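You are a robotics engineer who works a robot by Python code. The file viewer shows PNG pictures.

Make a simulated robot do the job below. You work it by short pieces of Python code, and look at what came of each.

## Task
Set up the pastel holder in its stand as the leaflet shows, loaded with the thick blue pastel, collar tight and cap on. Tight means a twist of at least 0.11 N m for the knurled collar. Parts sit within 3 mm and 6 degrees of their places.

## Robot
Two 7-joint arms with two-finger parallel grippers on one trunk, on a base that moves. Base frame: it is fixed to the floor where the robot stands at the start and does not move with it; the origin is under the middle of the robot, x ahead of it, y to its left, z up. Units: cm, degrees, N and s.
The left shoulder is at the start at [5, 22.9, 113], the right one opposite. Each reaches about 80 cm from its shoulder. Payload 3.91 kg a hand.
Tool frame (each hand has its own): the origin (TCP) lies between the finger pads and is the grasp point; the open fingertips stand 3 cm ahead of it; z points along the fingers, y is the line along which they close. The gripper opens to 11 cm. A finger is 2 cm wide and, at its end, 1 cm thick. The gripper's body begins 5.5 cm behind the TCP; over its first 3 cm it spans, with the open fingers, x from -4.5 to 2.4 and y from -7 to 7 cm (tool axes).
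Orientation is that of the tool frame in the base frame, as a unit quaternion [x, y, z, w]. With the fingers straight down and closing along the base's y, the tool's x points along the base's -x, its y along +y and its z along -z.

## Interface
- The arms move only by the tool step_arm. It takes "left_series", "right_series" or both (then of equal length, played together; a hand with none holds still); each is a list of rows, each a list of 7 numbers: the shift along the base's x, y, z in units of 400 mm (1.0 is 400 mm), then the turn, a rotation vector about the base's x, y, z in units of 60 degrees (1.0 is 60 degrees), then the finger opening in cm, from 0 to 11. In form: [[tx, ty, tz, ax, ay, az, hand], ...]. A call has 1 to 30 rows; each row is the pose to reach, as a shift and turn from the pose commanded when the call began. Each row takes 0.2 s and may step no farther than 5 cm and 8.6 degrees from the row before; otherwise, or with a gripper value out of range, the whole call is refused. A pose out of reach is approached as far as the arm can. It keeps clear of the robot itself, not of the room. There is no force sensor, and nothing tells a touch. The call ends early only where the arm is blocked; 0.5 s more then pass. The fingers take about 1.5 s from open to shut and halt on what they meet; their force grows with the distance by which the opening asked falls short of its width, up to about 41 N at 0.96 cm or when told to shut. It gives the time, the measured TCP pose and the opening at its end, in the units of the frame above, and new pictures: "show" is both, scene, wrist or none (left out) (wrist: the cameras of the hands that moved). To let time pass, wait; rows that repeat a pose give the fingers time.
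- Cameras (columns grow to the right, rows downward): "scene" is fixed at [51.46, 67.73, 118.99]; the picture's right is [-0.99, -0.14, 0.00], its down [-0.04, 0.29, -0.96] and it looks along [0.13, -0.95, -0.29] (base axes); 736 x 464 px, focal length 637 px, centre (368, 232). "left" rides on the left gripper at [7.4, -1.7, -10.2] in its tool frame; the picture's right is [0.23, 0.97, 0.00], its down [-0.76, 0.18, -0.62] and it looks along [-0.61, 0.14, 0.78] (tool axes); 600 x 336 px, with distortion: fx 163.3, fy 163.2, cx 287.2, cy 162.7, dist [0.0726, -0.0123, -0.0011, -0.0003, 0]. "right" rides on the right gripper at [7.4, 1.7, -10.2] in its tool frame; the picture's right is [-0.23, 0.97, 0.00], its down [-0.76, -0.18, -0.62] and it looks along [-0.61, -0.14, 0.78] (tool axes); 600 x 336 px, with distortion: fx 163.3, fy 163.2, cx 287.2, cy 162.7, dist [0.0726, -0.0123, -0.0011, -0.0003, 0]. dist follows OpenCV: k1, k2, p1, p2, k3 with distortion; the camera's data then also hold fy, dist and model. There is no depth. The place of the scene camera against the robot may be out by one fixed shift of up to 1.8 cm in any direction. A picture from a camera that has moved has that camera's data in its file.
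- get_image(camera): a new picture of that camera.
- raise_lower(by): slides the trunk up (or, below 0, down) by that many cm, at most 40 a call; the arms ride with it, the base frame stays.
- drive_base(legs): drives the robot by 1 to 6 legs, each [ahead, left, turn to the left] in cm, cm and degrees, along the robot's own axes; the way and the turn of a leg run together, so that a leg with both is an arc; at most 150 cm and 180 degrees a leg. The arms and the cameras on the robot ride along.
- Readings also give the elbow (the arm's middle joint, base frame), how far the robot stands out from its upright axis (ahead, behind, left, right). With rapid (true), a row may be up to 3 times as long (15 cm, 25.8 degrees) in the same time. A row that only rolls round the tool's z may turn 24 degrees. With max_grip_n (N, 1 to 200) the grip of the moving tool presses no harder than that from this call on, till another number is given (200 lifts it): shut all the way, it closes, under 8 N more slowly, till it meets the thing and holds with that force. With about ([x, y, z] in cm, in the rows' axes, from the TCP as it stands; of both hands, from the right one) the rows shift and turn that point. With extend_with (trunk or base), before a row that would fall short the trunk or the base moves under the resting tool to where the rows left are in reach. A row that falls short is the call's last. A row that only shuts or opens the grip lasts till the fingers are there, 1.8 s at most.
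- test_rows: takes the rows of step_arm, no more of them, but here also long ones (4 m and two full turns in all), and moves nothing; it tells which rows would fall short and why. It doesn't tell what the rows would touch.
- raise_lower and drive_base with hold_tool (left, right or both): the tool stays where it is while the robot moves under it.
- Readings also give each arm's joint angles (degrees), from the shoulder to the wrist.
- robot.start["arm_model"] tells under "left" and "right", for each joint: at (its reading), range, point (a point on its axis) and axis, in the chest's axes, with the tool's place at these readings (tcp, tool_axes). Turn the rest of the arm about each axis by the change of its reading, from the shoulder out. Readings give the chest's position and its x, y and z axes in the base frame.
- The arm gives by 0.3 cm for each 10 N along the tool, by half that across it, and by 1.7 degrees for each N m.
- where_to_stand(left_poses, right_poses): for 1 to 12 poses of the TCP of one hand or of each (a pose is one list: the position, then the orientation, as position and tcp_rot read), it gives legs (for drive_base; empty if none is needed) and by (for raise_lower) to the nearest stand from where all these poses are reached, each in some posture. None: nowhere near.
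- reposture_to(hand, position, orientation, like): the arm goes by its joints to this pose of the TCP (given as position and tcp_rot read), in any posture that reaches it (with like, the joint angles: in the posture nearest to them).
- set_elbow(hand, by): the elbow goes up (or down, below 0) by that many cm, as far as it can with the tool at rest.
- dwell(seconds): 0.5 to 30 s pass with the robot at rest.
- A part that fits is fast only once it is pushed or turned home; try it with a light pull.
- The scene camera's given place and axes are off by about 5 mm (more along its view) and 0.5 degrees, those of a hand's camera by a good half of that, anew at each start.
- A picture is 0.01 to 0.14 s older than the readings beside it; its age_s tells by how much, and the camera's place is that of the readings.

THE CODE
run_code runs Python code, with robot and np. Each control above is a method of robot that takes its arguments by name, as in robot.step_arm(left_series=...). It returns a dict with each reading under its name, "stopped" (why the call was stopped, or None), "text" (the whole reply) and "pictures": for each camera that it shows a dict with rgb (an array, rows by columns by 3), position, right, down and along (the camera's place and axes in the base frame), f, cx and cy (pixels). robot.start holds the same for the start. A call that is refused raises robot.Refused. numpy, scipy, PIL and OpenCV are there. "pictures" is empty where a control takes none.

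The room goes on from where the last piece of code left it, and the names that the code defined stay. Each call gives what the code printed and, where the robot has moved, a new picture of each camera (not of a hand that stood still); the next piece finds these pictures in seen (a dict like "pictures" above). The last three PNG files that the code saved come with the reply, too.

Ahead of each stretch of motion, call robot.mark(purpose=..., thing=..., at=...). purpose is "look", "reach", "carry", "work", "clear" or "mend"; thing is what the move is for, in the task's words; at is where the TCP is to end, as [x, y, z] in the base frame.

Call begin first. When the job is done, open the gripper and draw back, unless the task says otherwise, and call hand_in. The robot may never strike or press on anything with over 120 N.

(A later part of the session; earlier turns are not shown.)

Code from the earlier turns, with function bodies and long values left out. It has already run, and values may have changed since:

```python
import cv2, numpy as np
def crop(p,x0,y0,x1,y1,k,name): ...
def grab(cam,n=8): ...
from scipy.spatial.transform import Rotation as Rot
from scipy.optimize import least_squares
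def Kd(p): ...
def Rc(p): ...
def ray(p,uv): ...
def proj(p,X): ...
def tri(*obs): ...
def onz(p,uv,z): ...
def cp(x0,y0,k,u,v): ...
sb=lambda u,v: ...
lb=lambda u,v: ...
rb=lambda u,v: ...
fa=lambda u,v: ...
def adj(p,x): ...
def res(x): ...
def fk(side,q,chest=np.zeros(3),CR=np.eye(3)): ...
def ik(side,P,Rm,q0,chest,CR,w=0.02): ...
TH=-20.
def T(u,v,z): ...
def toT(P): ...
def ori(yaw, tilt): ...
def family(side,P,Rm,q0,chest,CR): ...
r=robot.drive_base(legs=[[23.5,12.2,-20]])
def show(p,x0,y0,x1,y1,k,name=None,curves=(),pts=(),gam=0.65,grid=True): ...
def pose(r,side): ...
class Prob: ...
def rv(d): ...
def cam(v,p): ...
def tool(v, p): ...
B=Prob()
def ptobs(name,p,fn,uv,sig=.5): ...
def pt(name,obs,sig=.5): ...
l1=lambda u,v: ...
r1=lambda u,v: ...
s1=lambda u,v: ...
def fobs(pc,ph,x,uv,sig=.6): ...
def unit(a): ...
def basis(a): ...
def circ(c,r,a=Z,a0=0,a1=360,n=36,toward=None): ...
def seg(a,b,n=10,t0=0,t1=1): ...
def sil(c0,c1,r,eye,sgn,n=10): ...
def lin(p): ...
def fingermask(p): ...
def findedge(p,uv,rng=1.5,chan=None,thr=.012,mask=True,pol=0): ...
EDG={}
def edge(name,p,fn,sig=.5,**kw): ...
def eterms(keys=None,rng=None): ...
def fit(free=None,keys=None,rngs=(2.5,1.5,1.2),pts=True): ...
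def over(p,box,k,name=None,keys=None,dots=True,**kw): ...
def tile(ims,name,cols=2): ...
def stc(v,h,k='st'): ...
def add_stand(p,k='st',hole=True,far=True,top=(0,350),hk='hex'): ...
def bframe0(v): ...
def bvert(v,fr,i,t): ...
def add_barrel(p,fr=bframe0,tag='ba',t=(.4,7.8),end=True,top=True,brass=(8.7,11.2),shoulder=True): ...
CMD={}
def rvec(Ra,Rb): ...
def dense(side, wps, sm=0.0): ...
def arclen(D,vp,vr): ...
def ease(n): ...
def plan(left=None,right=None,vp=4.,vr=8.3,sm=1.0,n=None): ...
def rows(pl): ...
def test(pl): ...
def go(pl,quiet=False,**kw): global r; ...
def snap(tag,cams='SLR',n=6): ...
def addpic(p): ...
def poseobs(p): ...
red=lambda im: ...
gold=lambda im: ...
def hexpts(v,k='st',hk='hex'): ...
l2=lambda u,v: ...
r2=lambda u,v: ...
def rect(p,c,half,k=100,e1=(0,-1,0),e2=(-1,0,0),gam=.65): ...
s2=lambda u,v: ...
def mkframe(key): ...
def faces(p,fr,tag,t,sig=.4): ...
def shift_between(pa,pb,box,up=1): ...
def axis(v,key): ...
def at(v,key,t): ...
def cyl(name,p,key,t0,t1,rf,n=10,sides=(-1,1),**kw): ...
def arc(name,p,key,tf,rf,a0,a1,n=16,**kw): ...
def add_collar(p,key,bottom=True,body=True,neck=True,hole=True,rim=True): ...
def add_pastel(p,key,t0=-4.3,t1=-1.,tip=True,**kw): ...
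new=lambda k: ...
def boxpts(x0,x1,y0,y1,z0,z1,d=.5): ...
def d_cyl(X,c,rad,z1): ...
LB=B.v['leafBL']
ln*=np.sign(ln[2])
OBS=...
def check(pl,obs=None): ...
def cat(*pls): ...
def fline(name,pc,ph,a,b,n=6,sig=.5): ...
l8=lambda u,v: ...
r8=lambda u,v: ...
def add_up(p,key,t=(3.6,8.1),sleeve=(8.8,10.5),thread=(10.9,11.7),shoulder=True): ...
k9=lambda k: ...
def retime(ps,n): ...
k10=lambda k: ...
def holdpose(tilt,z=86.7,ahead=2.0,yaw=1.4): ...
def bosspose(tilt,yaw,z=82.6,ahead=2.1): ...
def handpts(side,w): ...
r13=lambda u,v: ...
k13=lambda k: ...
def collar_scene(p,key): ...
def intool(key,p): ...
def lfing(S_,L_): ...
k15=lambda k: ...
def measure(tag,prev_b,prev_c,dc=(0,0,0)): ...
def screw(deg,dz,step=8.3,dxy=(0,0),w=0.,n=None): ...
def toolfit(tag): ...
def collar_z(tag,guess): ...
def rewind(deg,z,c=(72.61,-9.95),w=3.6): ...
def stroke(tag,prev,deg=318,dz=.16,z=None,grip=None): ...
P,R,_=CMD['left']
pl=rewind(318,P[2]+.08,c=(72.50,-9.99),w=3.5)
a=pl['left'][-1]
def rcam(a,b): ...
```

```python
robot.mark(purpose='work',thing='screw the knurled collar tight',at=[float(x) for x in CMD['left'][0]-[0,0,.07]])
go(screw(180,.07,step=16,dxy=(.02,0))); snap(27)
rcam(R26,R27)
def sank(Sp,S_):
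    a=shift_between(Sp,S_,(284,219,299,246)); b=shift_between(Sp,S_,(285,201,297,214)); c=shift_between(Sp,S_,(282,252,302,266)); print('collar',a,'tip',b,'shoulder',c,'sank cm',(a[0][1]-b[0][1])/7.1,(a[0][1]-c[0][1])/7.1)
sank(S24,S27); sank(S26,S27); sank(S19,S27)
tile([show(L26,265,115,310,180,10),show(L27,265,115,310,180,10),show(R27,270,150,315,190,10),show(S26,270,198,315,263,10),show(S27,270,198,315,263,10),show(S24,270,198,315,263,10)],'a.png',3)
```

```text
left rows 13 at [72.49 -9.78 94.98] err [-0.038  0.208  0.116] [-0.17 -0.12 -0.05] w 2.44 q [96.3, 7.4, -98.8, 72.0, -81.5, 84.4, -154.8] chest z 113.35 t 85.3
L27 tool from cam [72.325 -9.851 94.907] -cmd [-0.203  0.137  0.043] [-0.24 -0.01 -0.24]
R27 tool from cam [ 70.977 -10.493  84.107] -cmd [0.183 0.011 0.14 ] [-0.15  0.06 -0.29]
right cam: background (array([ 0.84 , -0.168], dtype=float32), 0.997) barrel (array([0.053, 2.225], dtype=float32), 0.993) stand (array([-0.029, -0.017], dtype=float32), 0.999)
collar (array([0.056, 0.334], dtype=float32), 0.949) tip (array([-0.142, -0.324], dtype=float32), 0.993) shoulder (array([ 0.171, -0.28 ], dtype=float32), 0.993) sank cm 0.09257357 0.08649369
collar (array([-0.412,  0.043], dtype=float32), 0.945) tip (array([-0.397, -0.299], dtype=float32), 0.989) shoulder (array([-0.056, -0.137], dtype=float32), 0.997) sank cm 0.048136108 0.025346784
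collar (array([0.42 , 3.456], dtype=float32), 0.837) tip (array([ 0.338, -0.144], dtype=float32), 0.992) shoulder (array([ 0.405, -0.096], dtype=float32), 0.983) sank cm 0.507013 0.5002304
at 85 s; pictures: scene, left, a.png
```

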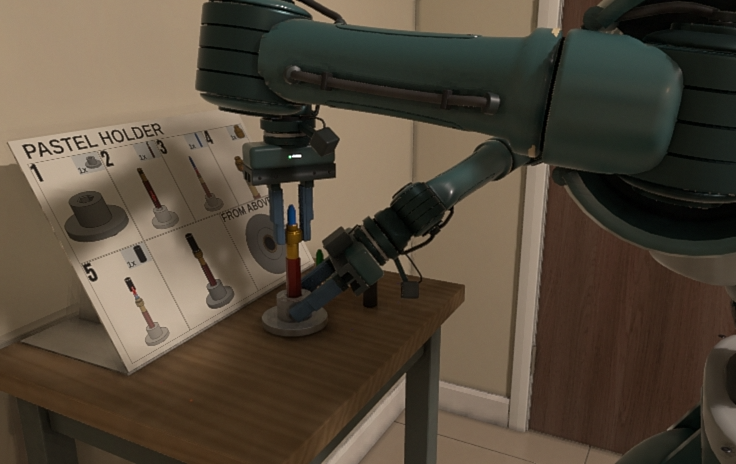

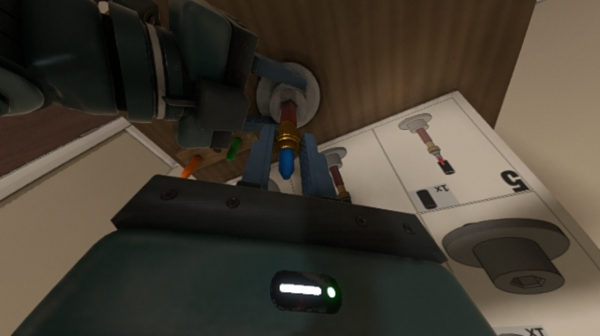

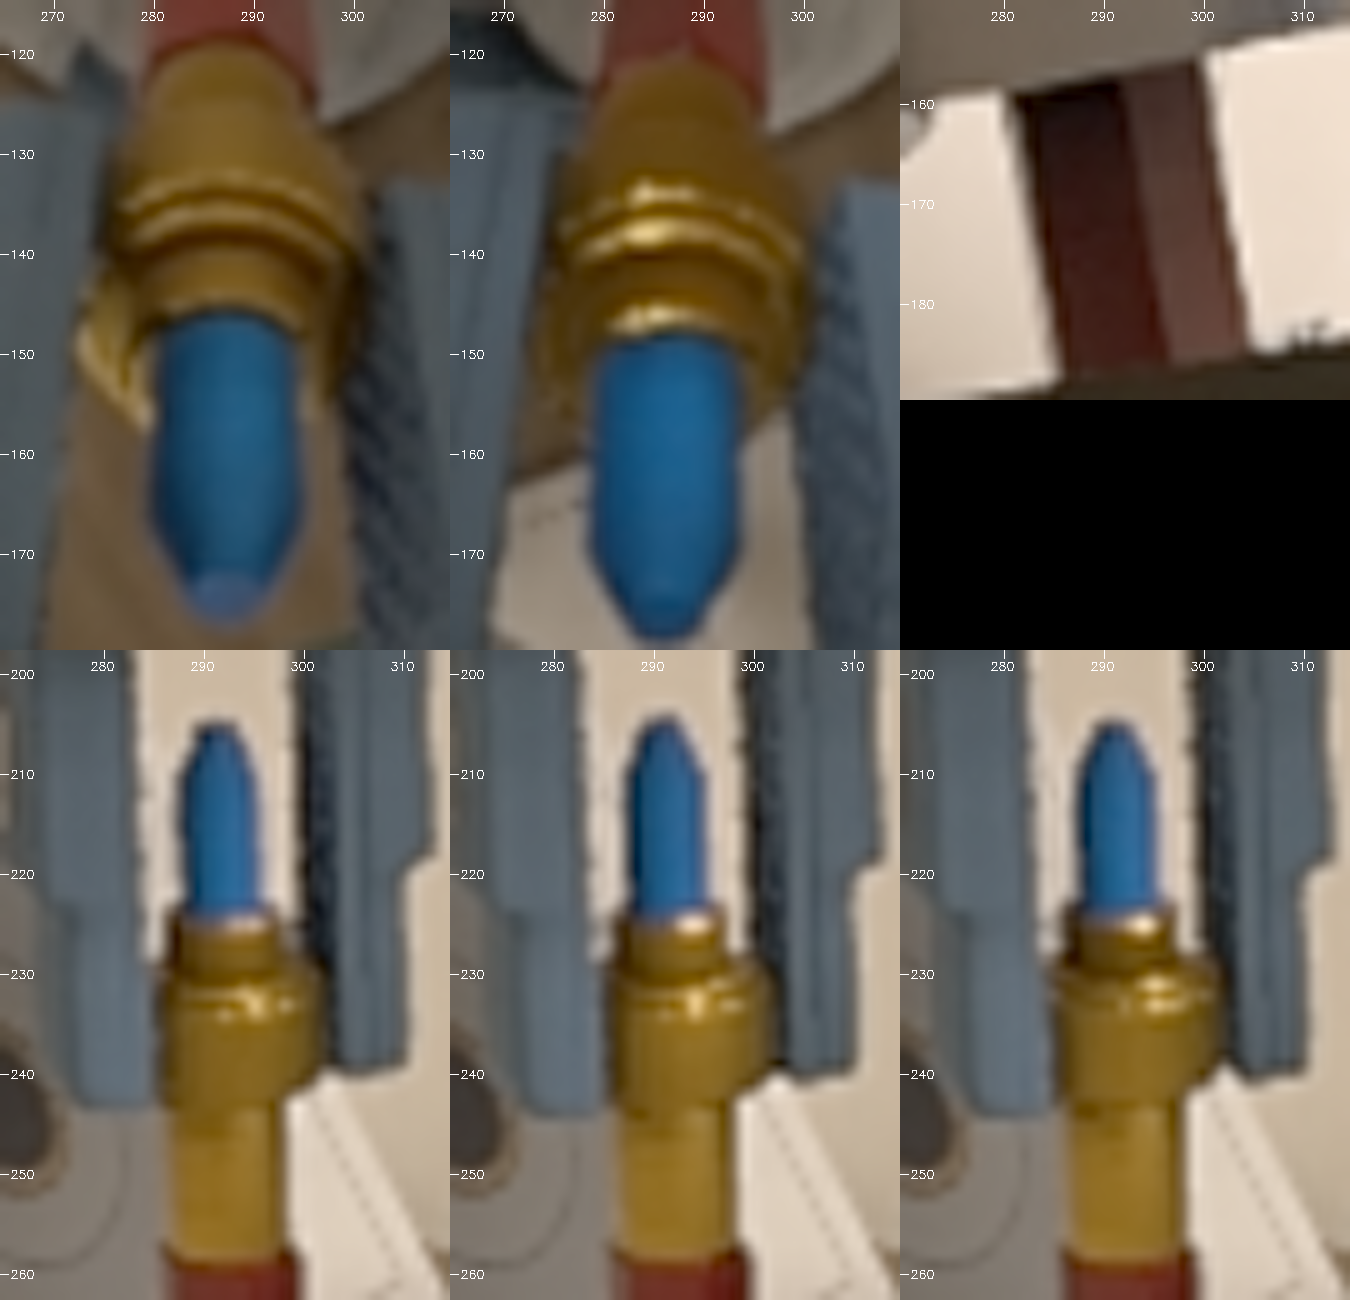

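```python
def relrot(pa,pb,mask):
    # rotation of a hand camera between two pictures, from far background, in base axes (deg)
    ga=(lin(pa).mean(-1)*255).astype(np.float32); gb=(lin(pb).mean(-1)*255).astype(np.float32)
    def nz(g): g=cv2.GaussianBlur(g,(0,0),.7); g=np.log(g+10); g=g-cv2.GaussianBlur(g,(0,0),6); return np.clip(128+g*300,0,255).astype(np.uint8)
    ga,gb=nz(ga),nz(gb); pts=cv2.goodFeaturesToTrack(ga,200,.03,6,mask=mask.astype(np.uint8))
    q,st,_=cv2.calcOpticalFlowPyrLK(ga,gb,pts,None,winSize=(15,15),maxLevel=2); ok=st[:,0]==1
    A=np.array([ray(pa,u)[1] for u in pts[ok,0]]); Bq=np.array([ray(pa,u)[1] for u in q[ok,0]]); w=np.ones(len(A))
    for _ in range(5):
        Rr,_=Rot.align_vectors(A,Bq,w); e=np.degrees(np.linalg.norm(Rr.apply(Bq)-A,axis=1)); w=1/(1+(e/max(.02,np.median(e)))**2)
    return Rr.as_rotvec(degrees=True).round(3),len(A),round(float(np.median(e)),3)
mR=np.zeros((336,600),bool); mR[20:165,400:595]=True; mR[175:290,5:125]=True
for a,b in((R22,R23),(R23,R24),(R24,R25),(R25,R26),(R26,R27)): print(a['id'],b['id'],relrot(a,b,mR))
robot.mark(purpose='work',thing='screw the knurled collar tight',at=[float(x) for x in CMD['left'][0]])
go(screw(12,0.0,step=8)); snap(28)
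print('right',relrot(R27,R28,mR)); rcam(R27,R28); sank(S27,S28)
tile([show(L27,265,115,310,180,10),show(L28,265,115,310,180,10),show(R28,270,150,315,190,10),show(S27,270,198,315,263,10),show(S28,270,198,315,263,10),show(R27,270,150,315,190,10)],'a.png',3)
```

```text
R22 R23 (array([-0.002,  0.003,  0.018]), 35, 0.007)
R23 R24 (array([0.003, 0.002, 0.022]), 33, 0.012)
R24 R25 (array([-0.006, -0.001, -0.018]), 33, 0.005)
R25 R26 (array([-0.016,  0.01 , -0.001]), 34, 0.006)
R26 R27 (array([ 0.001, -0.009, -0.078]), 34, 0.009)
left rows 3 at [72.59 -9.84 94.94] err [0.064 0.149 0.076] [-0.41 -0.21  0.04] w 2.51 q [96.0, 7.6, -98.2, 72.3, -82.2, 84.6, -166.4] chest z 113.35 t 86.7
L28 tool from cam [72.386 -9.793 94.756] -cmd [-0.14   0.196 -0.108] [-0.29 -0.14  0.01]
R28 tool from cam [ 70.977 -10.495  84.106] -cmd [0.183 0.009 0.139] [-0.15  0.07 -0.3 ]
right (array([-0.008,  0.001, -0.008]), 40, 0.005)
right cam: background (array([0.109, 0.017], dtype=float32), 0.999) barrel (array([-0.081, -1.968], dtype=float32), 0.988) stand (array([-0.015, -0.   ], dtype=float32), 0.999)
collar (array([-0.081,  0.043], dtype=float32), 0.895) tip (array([-0.1  ,  0.335], dtype=float32), 0.995) shoulder (array([-0.389,  0.126], dtype=float32), 0.987) sank cm -0.041069783 -0.011600978
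at 87 s; pictures: scene, left, a.png
```

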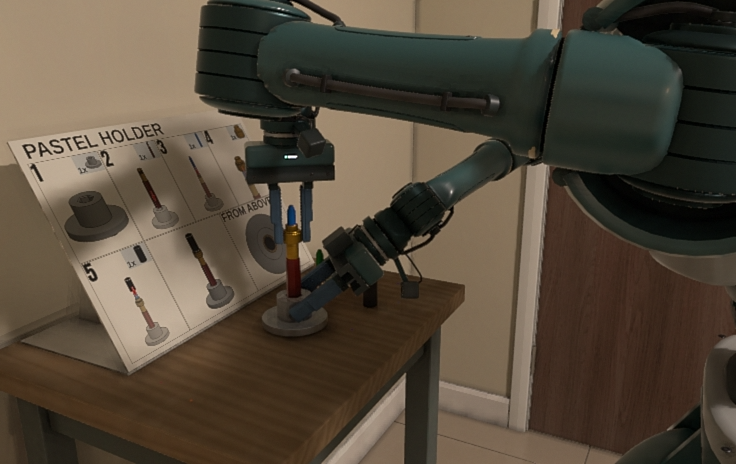

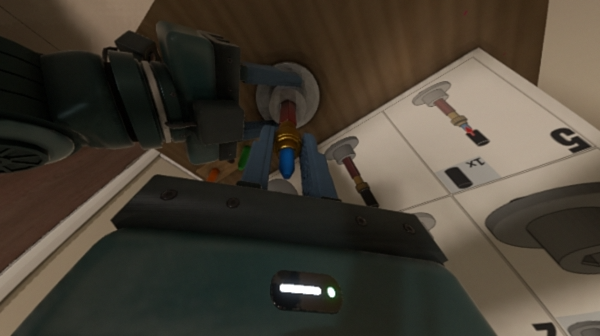

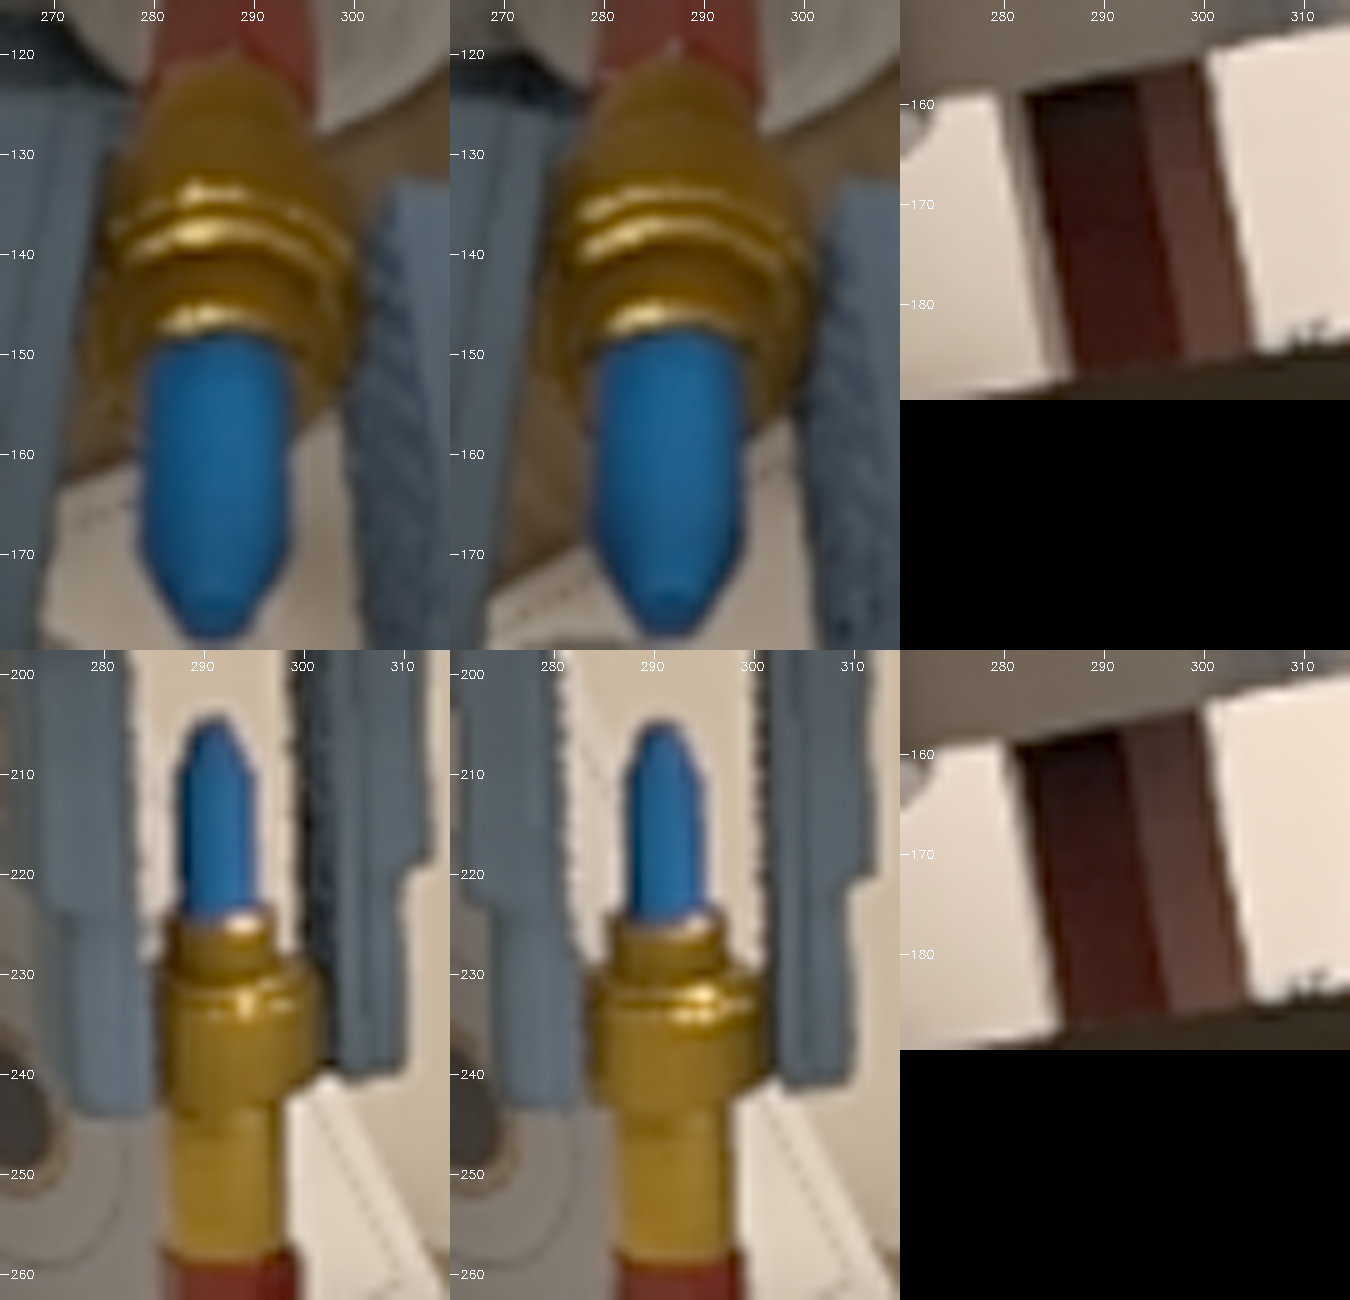

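```python
def nz(p):
    g=cv2.GaussianBlur((lin(p).mean(-1)*255).astype(np.float32),(0,0),.7); g=np.log(g+10); g=g-cv2.GaussianBlur(g,(0,0),6); return np.clip(128+g*300,0,255).astype(np.uint8)
def relpose(pa,pb,mask):
    ga,gb=nz(pa),nz(pb); pts=cv2.goodFeaturesToTrack(ga,300,.02,5,mask=mask.astype(np.uint8))
    q,st,_=cv2.calcOpticalFlowPyrLK(ga,gb,pts,None,winSize=(15,15),maxLevel=2); ok=st[:,0]==1; X=[]
    for u in pts[ok,0]:
        o,d=ray(pa,u); t1=(79.9-o[2])/d[2] if d[2]<0 else 1e3; t2=((LB-o)@ln)/(d@ln) if d@ln<0 else 1e3; X.append(o+d*min(t1,t2))
    X=np.array(X); q=q[ok,0]; P0=tool(B.v,pa)[0]
    def f(x):
        c=dict(pa); Rr=rv(x[3:]); c['position']=P0+Rr@(pa['position']-P0)+x[:3]
        for k in('right','down','along'): c[k]=Rr@np.array(pa[k])
        return (proj(c,X)-q).ravel()
    o=least_squares(f,np.zeros(6),loss='soft_l1',f_scale=.05,x_scale=.1,diff_step=None); return o.x.round(3),len(X),np.median(abs(o.fun)).round(3)
mL=np.zeros((336,600),np.uint8); cv2.fillPoly(mL,[np.array([[345,140],[478,58],[592,150],[592,300],[470,270],[430,205],[350,185]])],1); cv2.fillPoly(mL,[np.array([[330,10],[535,10],[530,75],[478,45],[335,125]])],1)
P,R,_=CMD['left']
robot.mark(purpose='clear',thing='let go of the knurled collar',at=[float(x) for x in P])
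go(dict(left=[(P,R,3.6)])); snap(29)
print('left',relpose(L28,L29,mL),'right',relrot(R28,R29,mR)); rcam(R28,R29)
tile([show(L29,265,115,310,180,10),show(S29,270,198,315,263,10),show(R29,270,150,315,190,10)],'a.png',3)
```

```text
left rows 1 at [72.59 -9.84 94.94] err [0.064 0.149 0.076] [-0.5   0.27  0.11] w 3.6 q [95.8, 7.6, -98.1, 71.9, -81.9, 84.8, -166.7] chest z 113.35 t 87.9
L29 tool from cam [72.342 -9.786 94.876] -cmd [-0.184  0.203  0.012] [-0.33  0.2   0.07]
R29 tool from cam [ 70.978 -10.496  84.108] -cmd [0.183 0.008 0.142] [-0.15  0.06 -0.3 ]
left (array([ 0.014, -0.017, -0.018, -0.045,  0.468,  0.049]), 53, np.float64(0.026)) right (array([ 0.01 , -0.003, -0.01 ]), 42, 0.007)
right cam: background (array([ 0.093, -0.066], dtype=float32), 0.999) barrel (array([0.072, 0.259], dtype=float32), 0.999) stand (array([-0.013,  0.008], dtype=float32), 0.999)
at 88 s; pictures: scene, left, a.png
```

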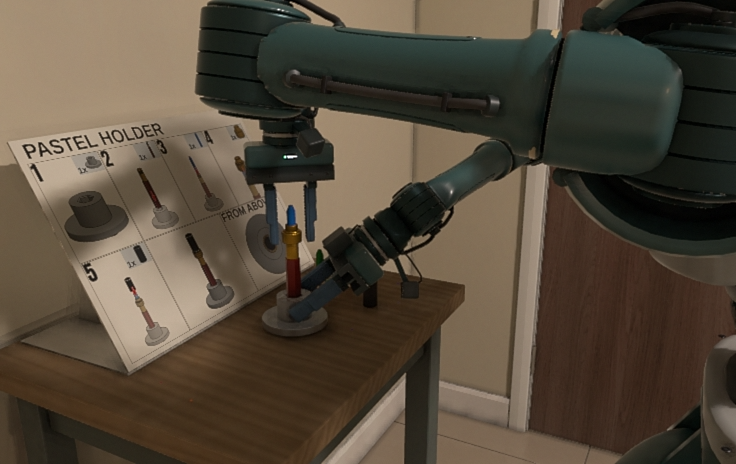

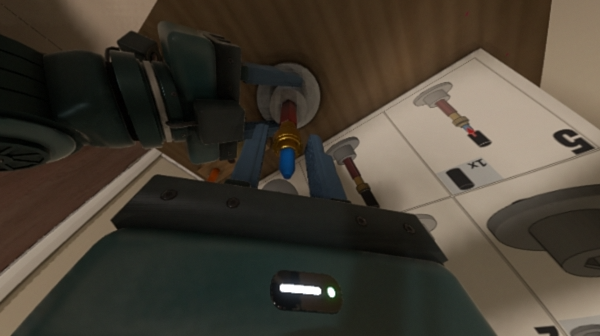

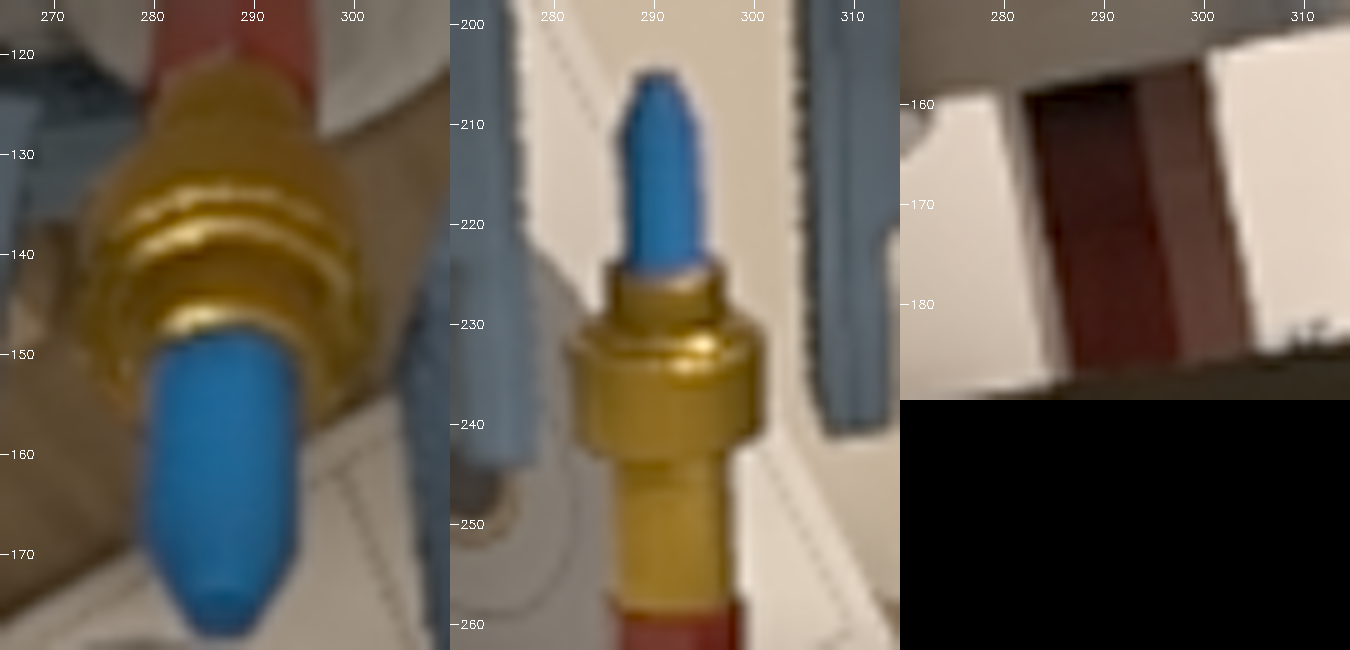

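```python
P,R,_=CMD['left']; P1=P+np.array([0,-.06,0]); seq=[(P+(P1-P)*t,rv([0,0,51*t])@R,3.6-.4*t) for t in ease(5)[0]]; seq.append((P1,seq[-1][1],0.))
robot.mark(purpose='work',thing='snug the knurled collar tight',at=[float(x) for x in P1])
go(dict(left=seq),max_grip_n=19); snap(30)
go(screw(22,0.0,step=6)); snap(31)
print('right',relrot(R29,R30,mR),relrot(R30,R31,mR)); rcam(R30,R31); sank(S29,S31)
tile([show(L30,265,115,310,180,10),show(L31,265,115,310,180,10),show(R31,270,150,315,190,10),show(S30,270,198,315,263,10),show(S31,270,198,315,263,10),show(R30,270,150,315,190,10)],'a.png',3)
```

```text
left rows 6 at [72.42 -9.78 94.94] err [-0.106  0.269  0.076] [-0.26 -0.05  0.  ] w 2.46 q [96.7, 7.4, -99.4, 72.1, -81.0, 83.8, -115.8] chest z 113.35 t 90.1
L30 tool from cam [72.529 -9.927 94.808] -cmd [ 0.004  0.122 -0.056] [-0.21 -0.09 -0.08]
R30 tool from cam [ 70.977 -10.501  84.108] -cmd [0.182 0.003 0.141] [-0.15  0.06 -0.28]
left rows 6 at [72.46 -9.81 94.98] err [-0.064  0.243  0.116] [-0.02 -0.21  0.5 ] w 2.62 q [96.0, 7.1, -99.1, 71.5, -81.6, 84.2, -137.4] chest z 113.86 t 91.6
L31 tool from cam [72.549 -9.992 94.805] -cmd [ 0.026  0.061 -0.059] [ 0.08 -0.07  0.44]
R31 tool from cam [ 70.86  -10.595  84.1  ] -cmd [ 0.066 -0.091  0.133] [-0.05  0.12 -0.57]
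right (array([-0.003,  0.003,  0.021]), 34, 0.009) (array([ 0.028,  0.001, -0.283]), 42, 0.023)
right cam: background (array([ 3.147, -0.72 ], dtype=float32), 0.991) barrel (array([-0.082, -0.516], dtype=float32), 0.997) stand (array([-0.079,  0.006], dtype=float32), 0.999)
collar (array([  9.751, -20.889], dtype=float32), 0.462) tip (array([-0.535,  0.722], dtype=float32), 0.628) shoulder (array([ 0.005, -0.073], dtype=float32), 0.996) sank cm -3.0438254 -2.9319205
at 92 s; pictures: scene, left, a.png
```

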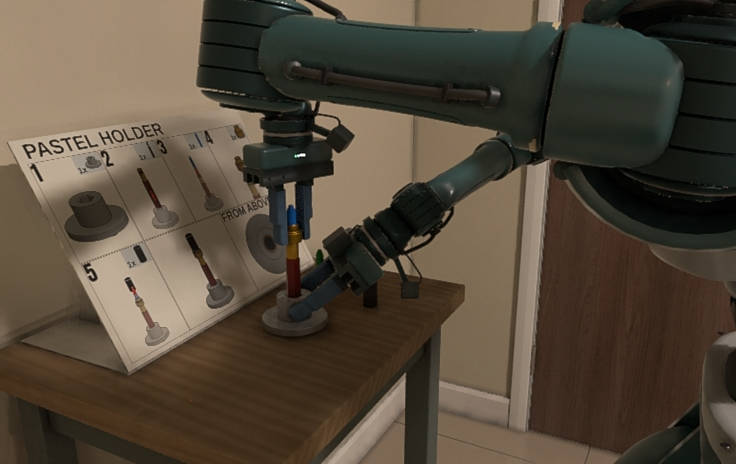

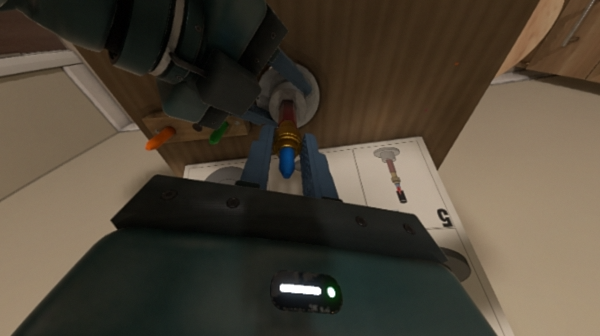

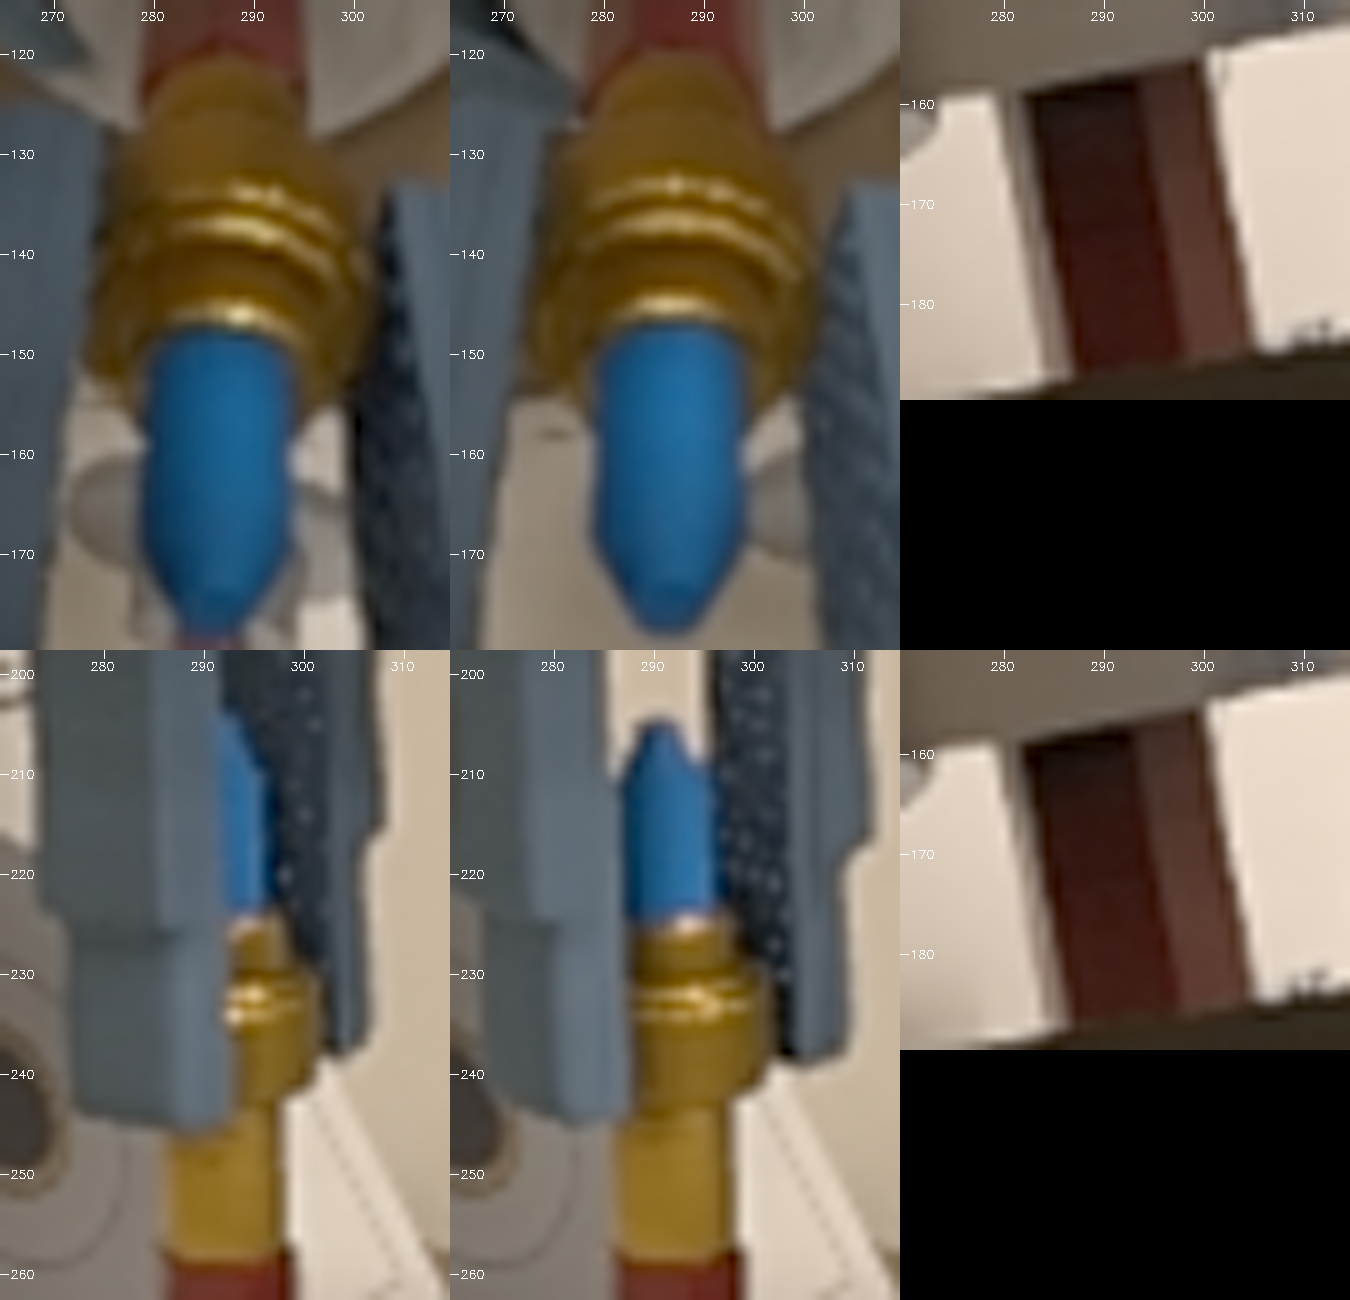

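```python
PLs,RLs,_=CMD['left']; PRs,RRs,_=CMD['right']
robot.mark(purpose='clear',thing='let go of the collar and the stand',at=[float(x) for x in PLs])
go(dict(left=[(PLs,RLs,4.2)],right=[(PRs,RRs,6.6)]))
OBS['collar']=(B.v['st'],1.32,94.2)
RK=ori(TH+25,0); PK=np.r_[B.v['k0'][:2],84.55]-np.array([.03,-.04,0]); d=rvec(RK,RRs)
pl=plan(left=[(PLs+[0,0,6.5],RLs,4.4),(T(0.5,6,103),None,5),(T(0,18,103),ori(TH,0),6)],
        right=[(PRs-4.5*RRs[:,2],RRs,6.6),(T(-6.8,-7.5,90),rv(d*.55)@RRs,5),(PK+[0,0,5.5],RK,4),(PK+[0,0,2.2],RK,3.6)],vp=2.8,sm=.8)
o2={k:v for k,v in OBS.items()}; check(pl,o2); test(pl)
```

```text
left rows 1 at [72.48 -9.94 94.97] err [-0.044  0.113  0.106] [ 0.13 -0.14 -0.07] w 4.2 q [96.1, 7.1, -99.1, 71.6, -81.6, 84.2, -137.9] chest z 113.82 t 92.2
right rows 1 at [ 70.81 -10.49  84.12] err [0.016 0.014 0.153] [-0.22  0.1  -0.07] w 6.55 q [64.7, 36.5, -95.3, 108.1, -163.6, 40.2, -117.2] chest z 113.82 t 92.2
0  l [ 0.4 -0.4 95.9] fing-collar 0.5, fing-barrel 0.9 | r [-1.8 -2.  84.6] fing-boss 0.9, fing-disc 1.0 | hands 1.8
1  l [ 0.4 -0.4 98. ] fing-collar 1.0, fing-pastel 1.4 | r [-3.1 -3.2 85.9] fing-boss 1.5, fing-disc 2.3 | hands 3.7
2  l [  0.4  -0.3 100.7] fing-pastel 1.8, fing-collar 3.5 | r [-4.4 -4.5 87.2] fing-boss 2.8, fing-green 2.9 | hands 5.3
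3  l [  0.4   1.8 101.9] fing-pastel 2.2, fing-collar 4.7 | r [-5.2 -5.4 88.1] fing-green 3.4, fing-cap 3.6 | hands 6.7
4  l [  0.5   4.3 102.6] fing-pastel 2.9, fing-collar 5.4 | r [-5.9 -6.4 89. ] fing-cap 2.8, fing-green 3.8 | hands 8.2
5  l [  0.5   6.9 103. ] fing-pastel 4.4, fing-collar 6.2 | r [-6.7 -7.4 89.9] fing-cap 2.8, fing-green 4.7 | hands 10.4
6  l [  0.4   9.6 103. ] fing-pastel 6.4, fing-collar 7.4 | r [-6.6 -8.4 90. ] fing-cap 2.9, fing-green 5.0 | hands 11.2
7  l [  0.2  12.2 103. ] fing-pastel 8.6, fing-collar 9.2 | r [-6.3 -9.3 90. ] fing-cap 3.0, fing-green 5.4 | hands 12.2
8  l [  0.1  14.8 103. ] fing-pastel 11.1, fing-collar 11.3 | r [ -6.1 -10.3  90. ] fing-cap 3.1, fing-green 6.0 | hands 13.8
9  l [  0.   16.9 103. ] fing-pastel 13.0, fing-collar 13.2 | r [ -6.  -10.5  87.9] fing-cap 1.2, fing-table 5.0 | hands 15.6
10  l [ -0.  18. 103.] fing-pastel 14.0, fing-collar 14.1 | r [ -6.  -10.5  86.8] fing-cap 0.6, fing-table 3.8 | hands 16.6
11 rows: every row is in reach
at 92 s; pictures: scene, right, left
```

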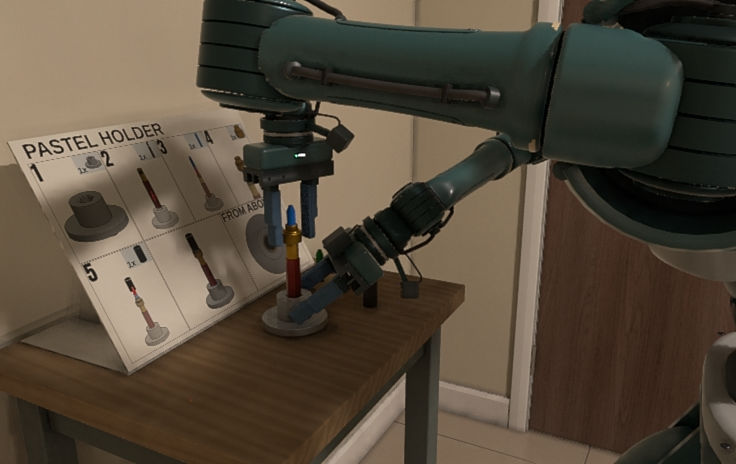

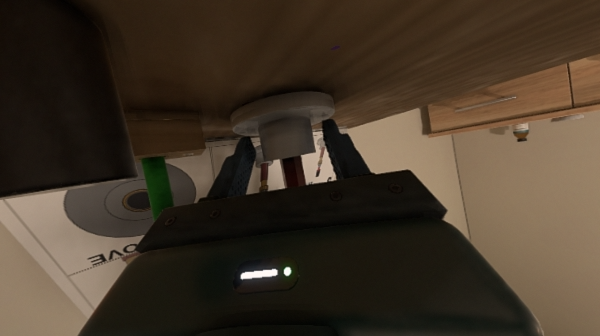

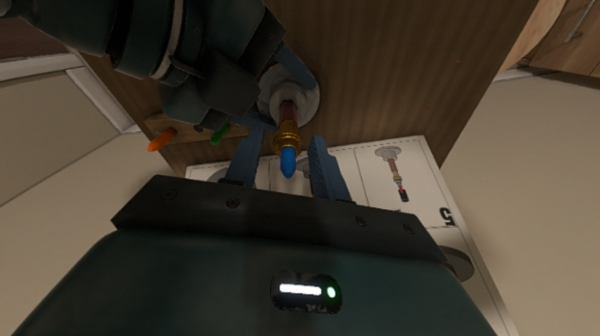

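```python
robot.mark(purpose='reach',thing='cap (right hand); left hand draws clear',at=[float(x) for x in PK])
go(pl); snap(32)
tile([show(R32,245,85,335,195,7),show(S32,255,190,400,345,5)],'a.png'); show(L32,0,0,260,170,5,'b.png')
```

```text
left rows 11 at [ 78.47   7.74 103.05] err [0.014 0.326 0.05 ] [ 0.09 -0.13  0.08] w 5.99 q [106.0, 36.2, -97.7, 87.9, -77.2, 92.4, -129.1] chest z 113.45 t 95.5
right rows 11 at [ 63.18 -17.42  86.86] err [ 0.105 -0.153  0.11 ] [ 0.   -0.    0.04] w 3.65 q [85.4, 32.9, -98.0, 100.9, -95.8, 80.4, -135.9] chest z 113.45 t 95.5
L32 tool from cam [ 78.491   7.698 103.064] -cmd [0.035 0.283 0.064] [0.12 0.03 0.21]
R32 tool from cam [ 63.292 -17.419  86.733] -cmd [ 0.218 -0.153 -0.017] [0.07 0.04 0.  ]
at 96 s; pictures: scene, right, left, a.png, b.png
```

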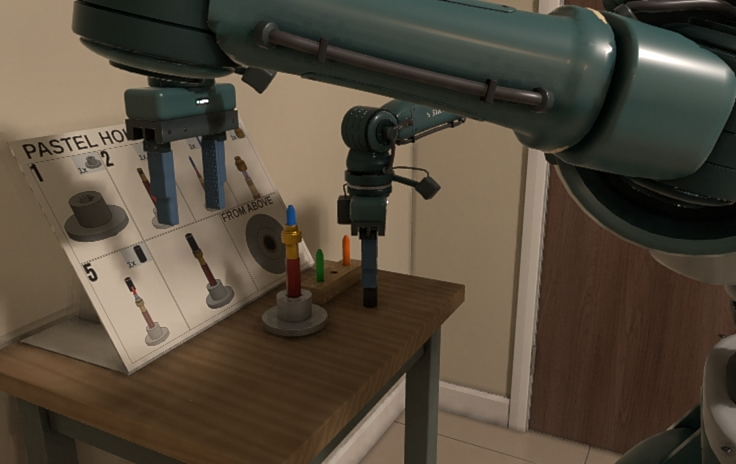

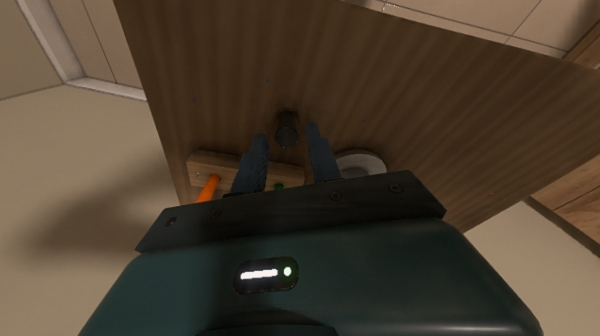

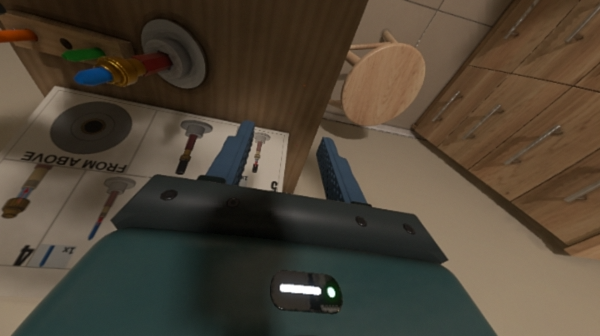

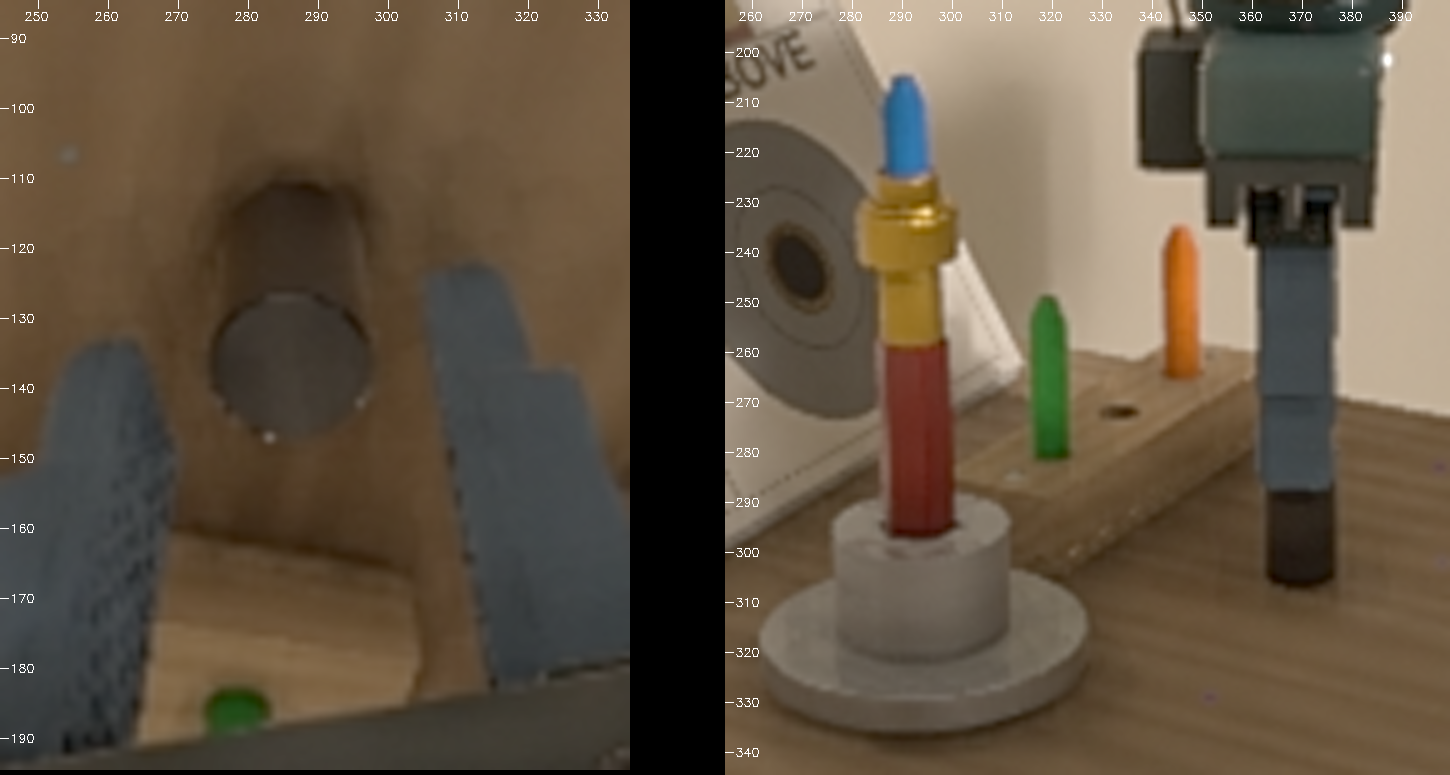

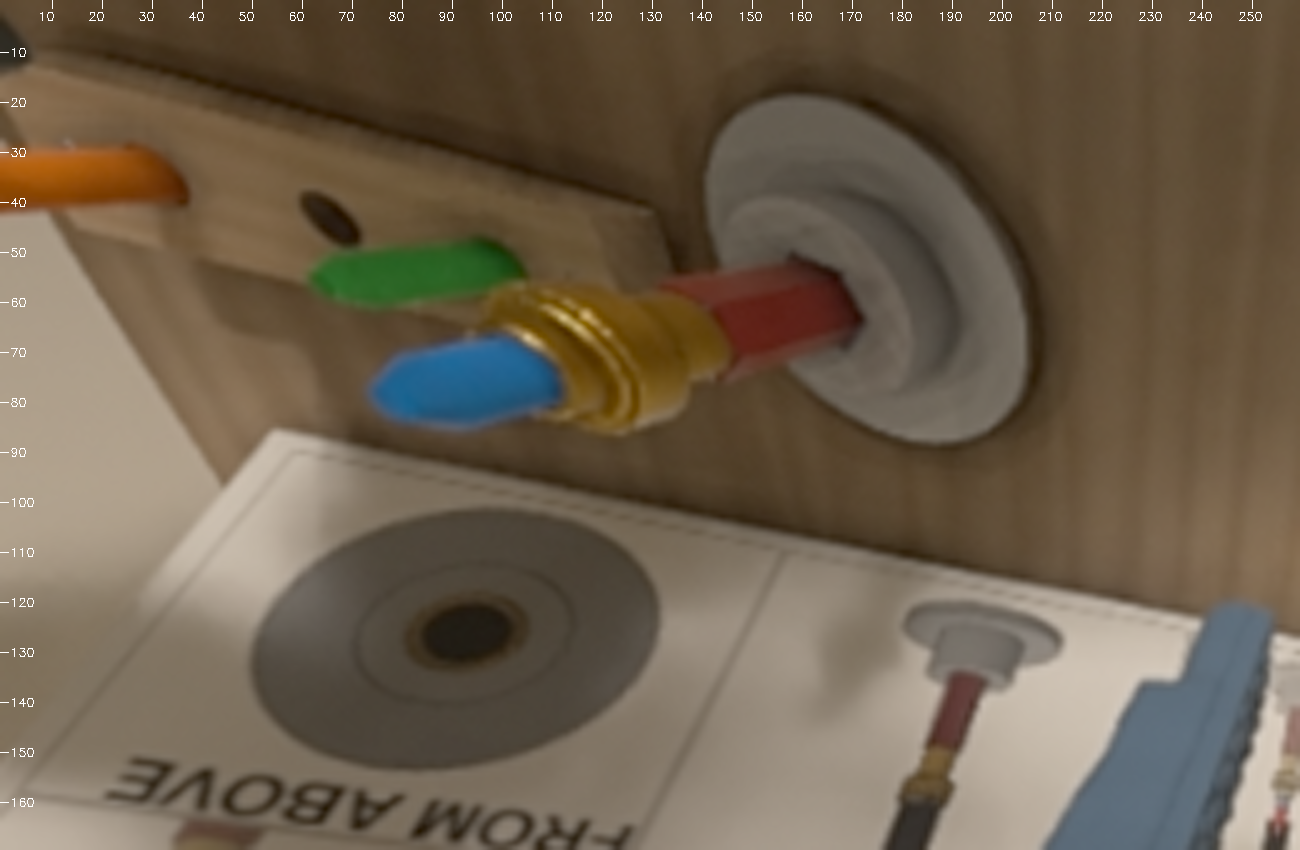

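```python
# keep only the firm pictures in the joint fit
for k in [k for k in EDG if any(k.endswith(c+str(t)) for c in 'SLR' for t in(16,17,18,19))]: EDG.pop(k)
poseobs(R32); B.terms.append(('read@L32',lambda v:(tool(v,L32)[0]-L32['P'])/.12))
arc('top',R32,'k0',lambda v:v['kd'][1],lambda v:v['kd'][0],0,345,24); arc('bot',R32,'k0',lambda v:0,lambda v:v['kd'][0],-60,60,8)
cyl('sil',S32,'k0',.3,2.0,lambda v:v['kd'][0]); h=R32['w']/2; fline('a',S32,R32,[-1,h+.9,1],[-1,h+.9,2.6]); fline('e',S32,R32,[1,h,1],[1,h,2.6]); fline('b',S32,R32,[-.7,h+1,3],[.7,h+1,3])
B.add('st2',B.v['st'],.1)
add_stand(S32,'st2',hole=False,top=(-130,130)); add_stand(L32,'st2',hole=False,top=(-120,120))
B.add('b32',B.v['b13'],[.1,.1,.1,1.5,1.5,4]); B.terms.append(('b32inhole',lambda v:(at(v,'b32',1.5)[:2]-v['st2'])/.03))
add_up(S32,'b32',thread=None,sleeve=(8.8,10.2)); add_up(L32,'b32',t=(3.8,8.1),shoulder=False,sleeve=None,thread=None)
B.add('ct',[10.65,15.55],.3)
def add_top(p,b,pastel=True):
    cyl('cbody',p,b,10.85,11.7,lambda v:v['cd'][0],5,mask=False); arc('cbotL',p,b,lambda v:v['ct'][0],lambda v:v['cd'][0],-75,-45,4,mask=False); arc('cbotR',p,b,lambda v:v['ct'][0],lambda v:v['cd'][0],45,75,4,mask=False)
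    if pastel: cyl('pas',p,b,13.4,14.6,lambda v:v['pd'][0],6,mask=False); arc('tip',p,b,lambda v:v['ct'][1],lambda v:v['pd'][1],135,225,5,mask=False)
add_top(S32,'b32'); add_top(L32,'b32')
k32=lambda k:k.endswith('32')
fit(['e_L32','e_R32'],keys=lambda k:k32(k) and not k.startswith('b32'),rngs=(4,2)); fit(['e_L32','e_R32','b32','ct','st2'],keys=k32,rngs=(2.5,1.5,1.2))
print(B.v['st2'],B.v['b32'],B.v['ct'],'collar bottom',at(B.v,'b32',B.v['ct'][0]),'tip',at(B.v,'b32',B.v['ct'][1]))
P,R=tool(B.v,R32); dK=B.v['k0'][:3]-P; print('cap from TCP',dK,P-CMD['right'][0],B.v['kd'])
tile([over(R32,(262,100,315,160),11),over(S32,(262,195,325,300),7)],'a.png'); over(L32,(60,10,215,100),9,'b.png')
```

```text
[72.604 -9.824] [72.58  -9.837 81.26   0.025  0.392 -7.061] [10.644 15.588] collar bottom [72.585 -9.764 91.904] tip [72.587 -9.73  96.848]
cap from TCP [-0.117  0.011 -6.747] [ 0.147 -0.051  0.009] [1.065 3.864]
at 96 s; pictures: a.png, b.png
```

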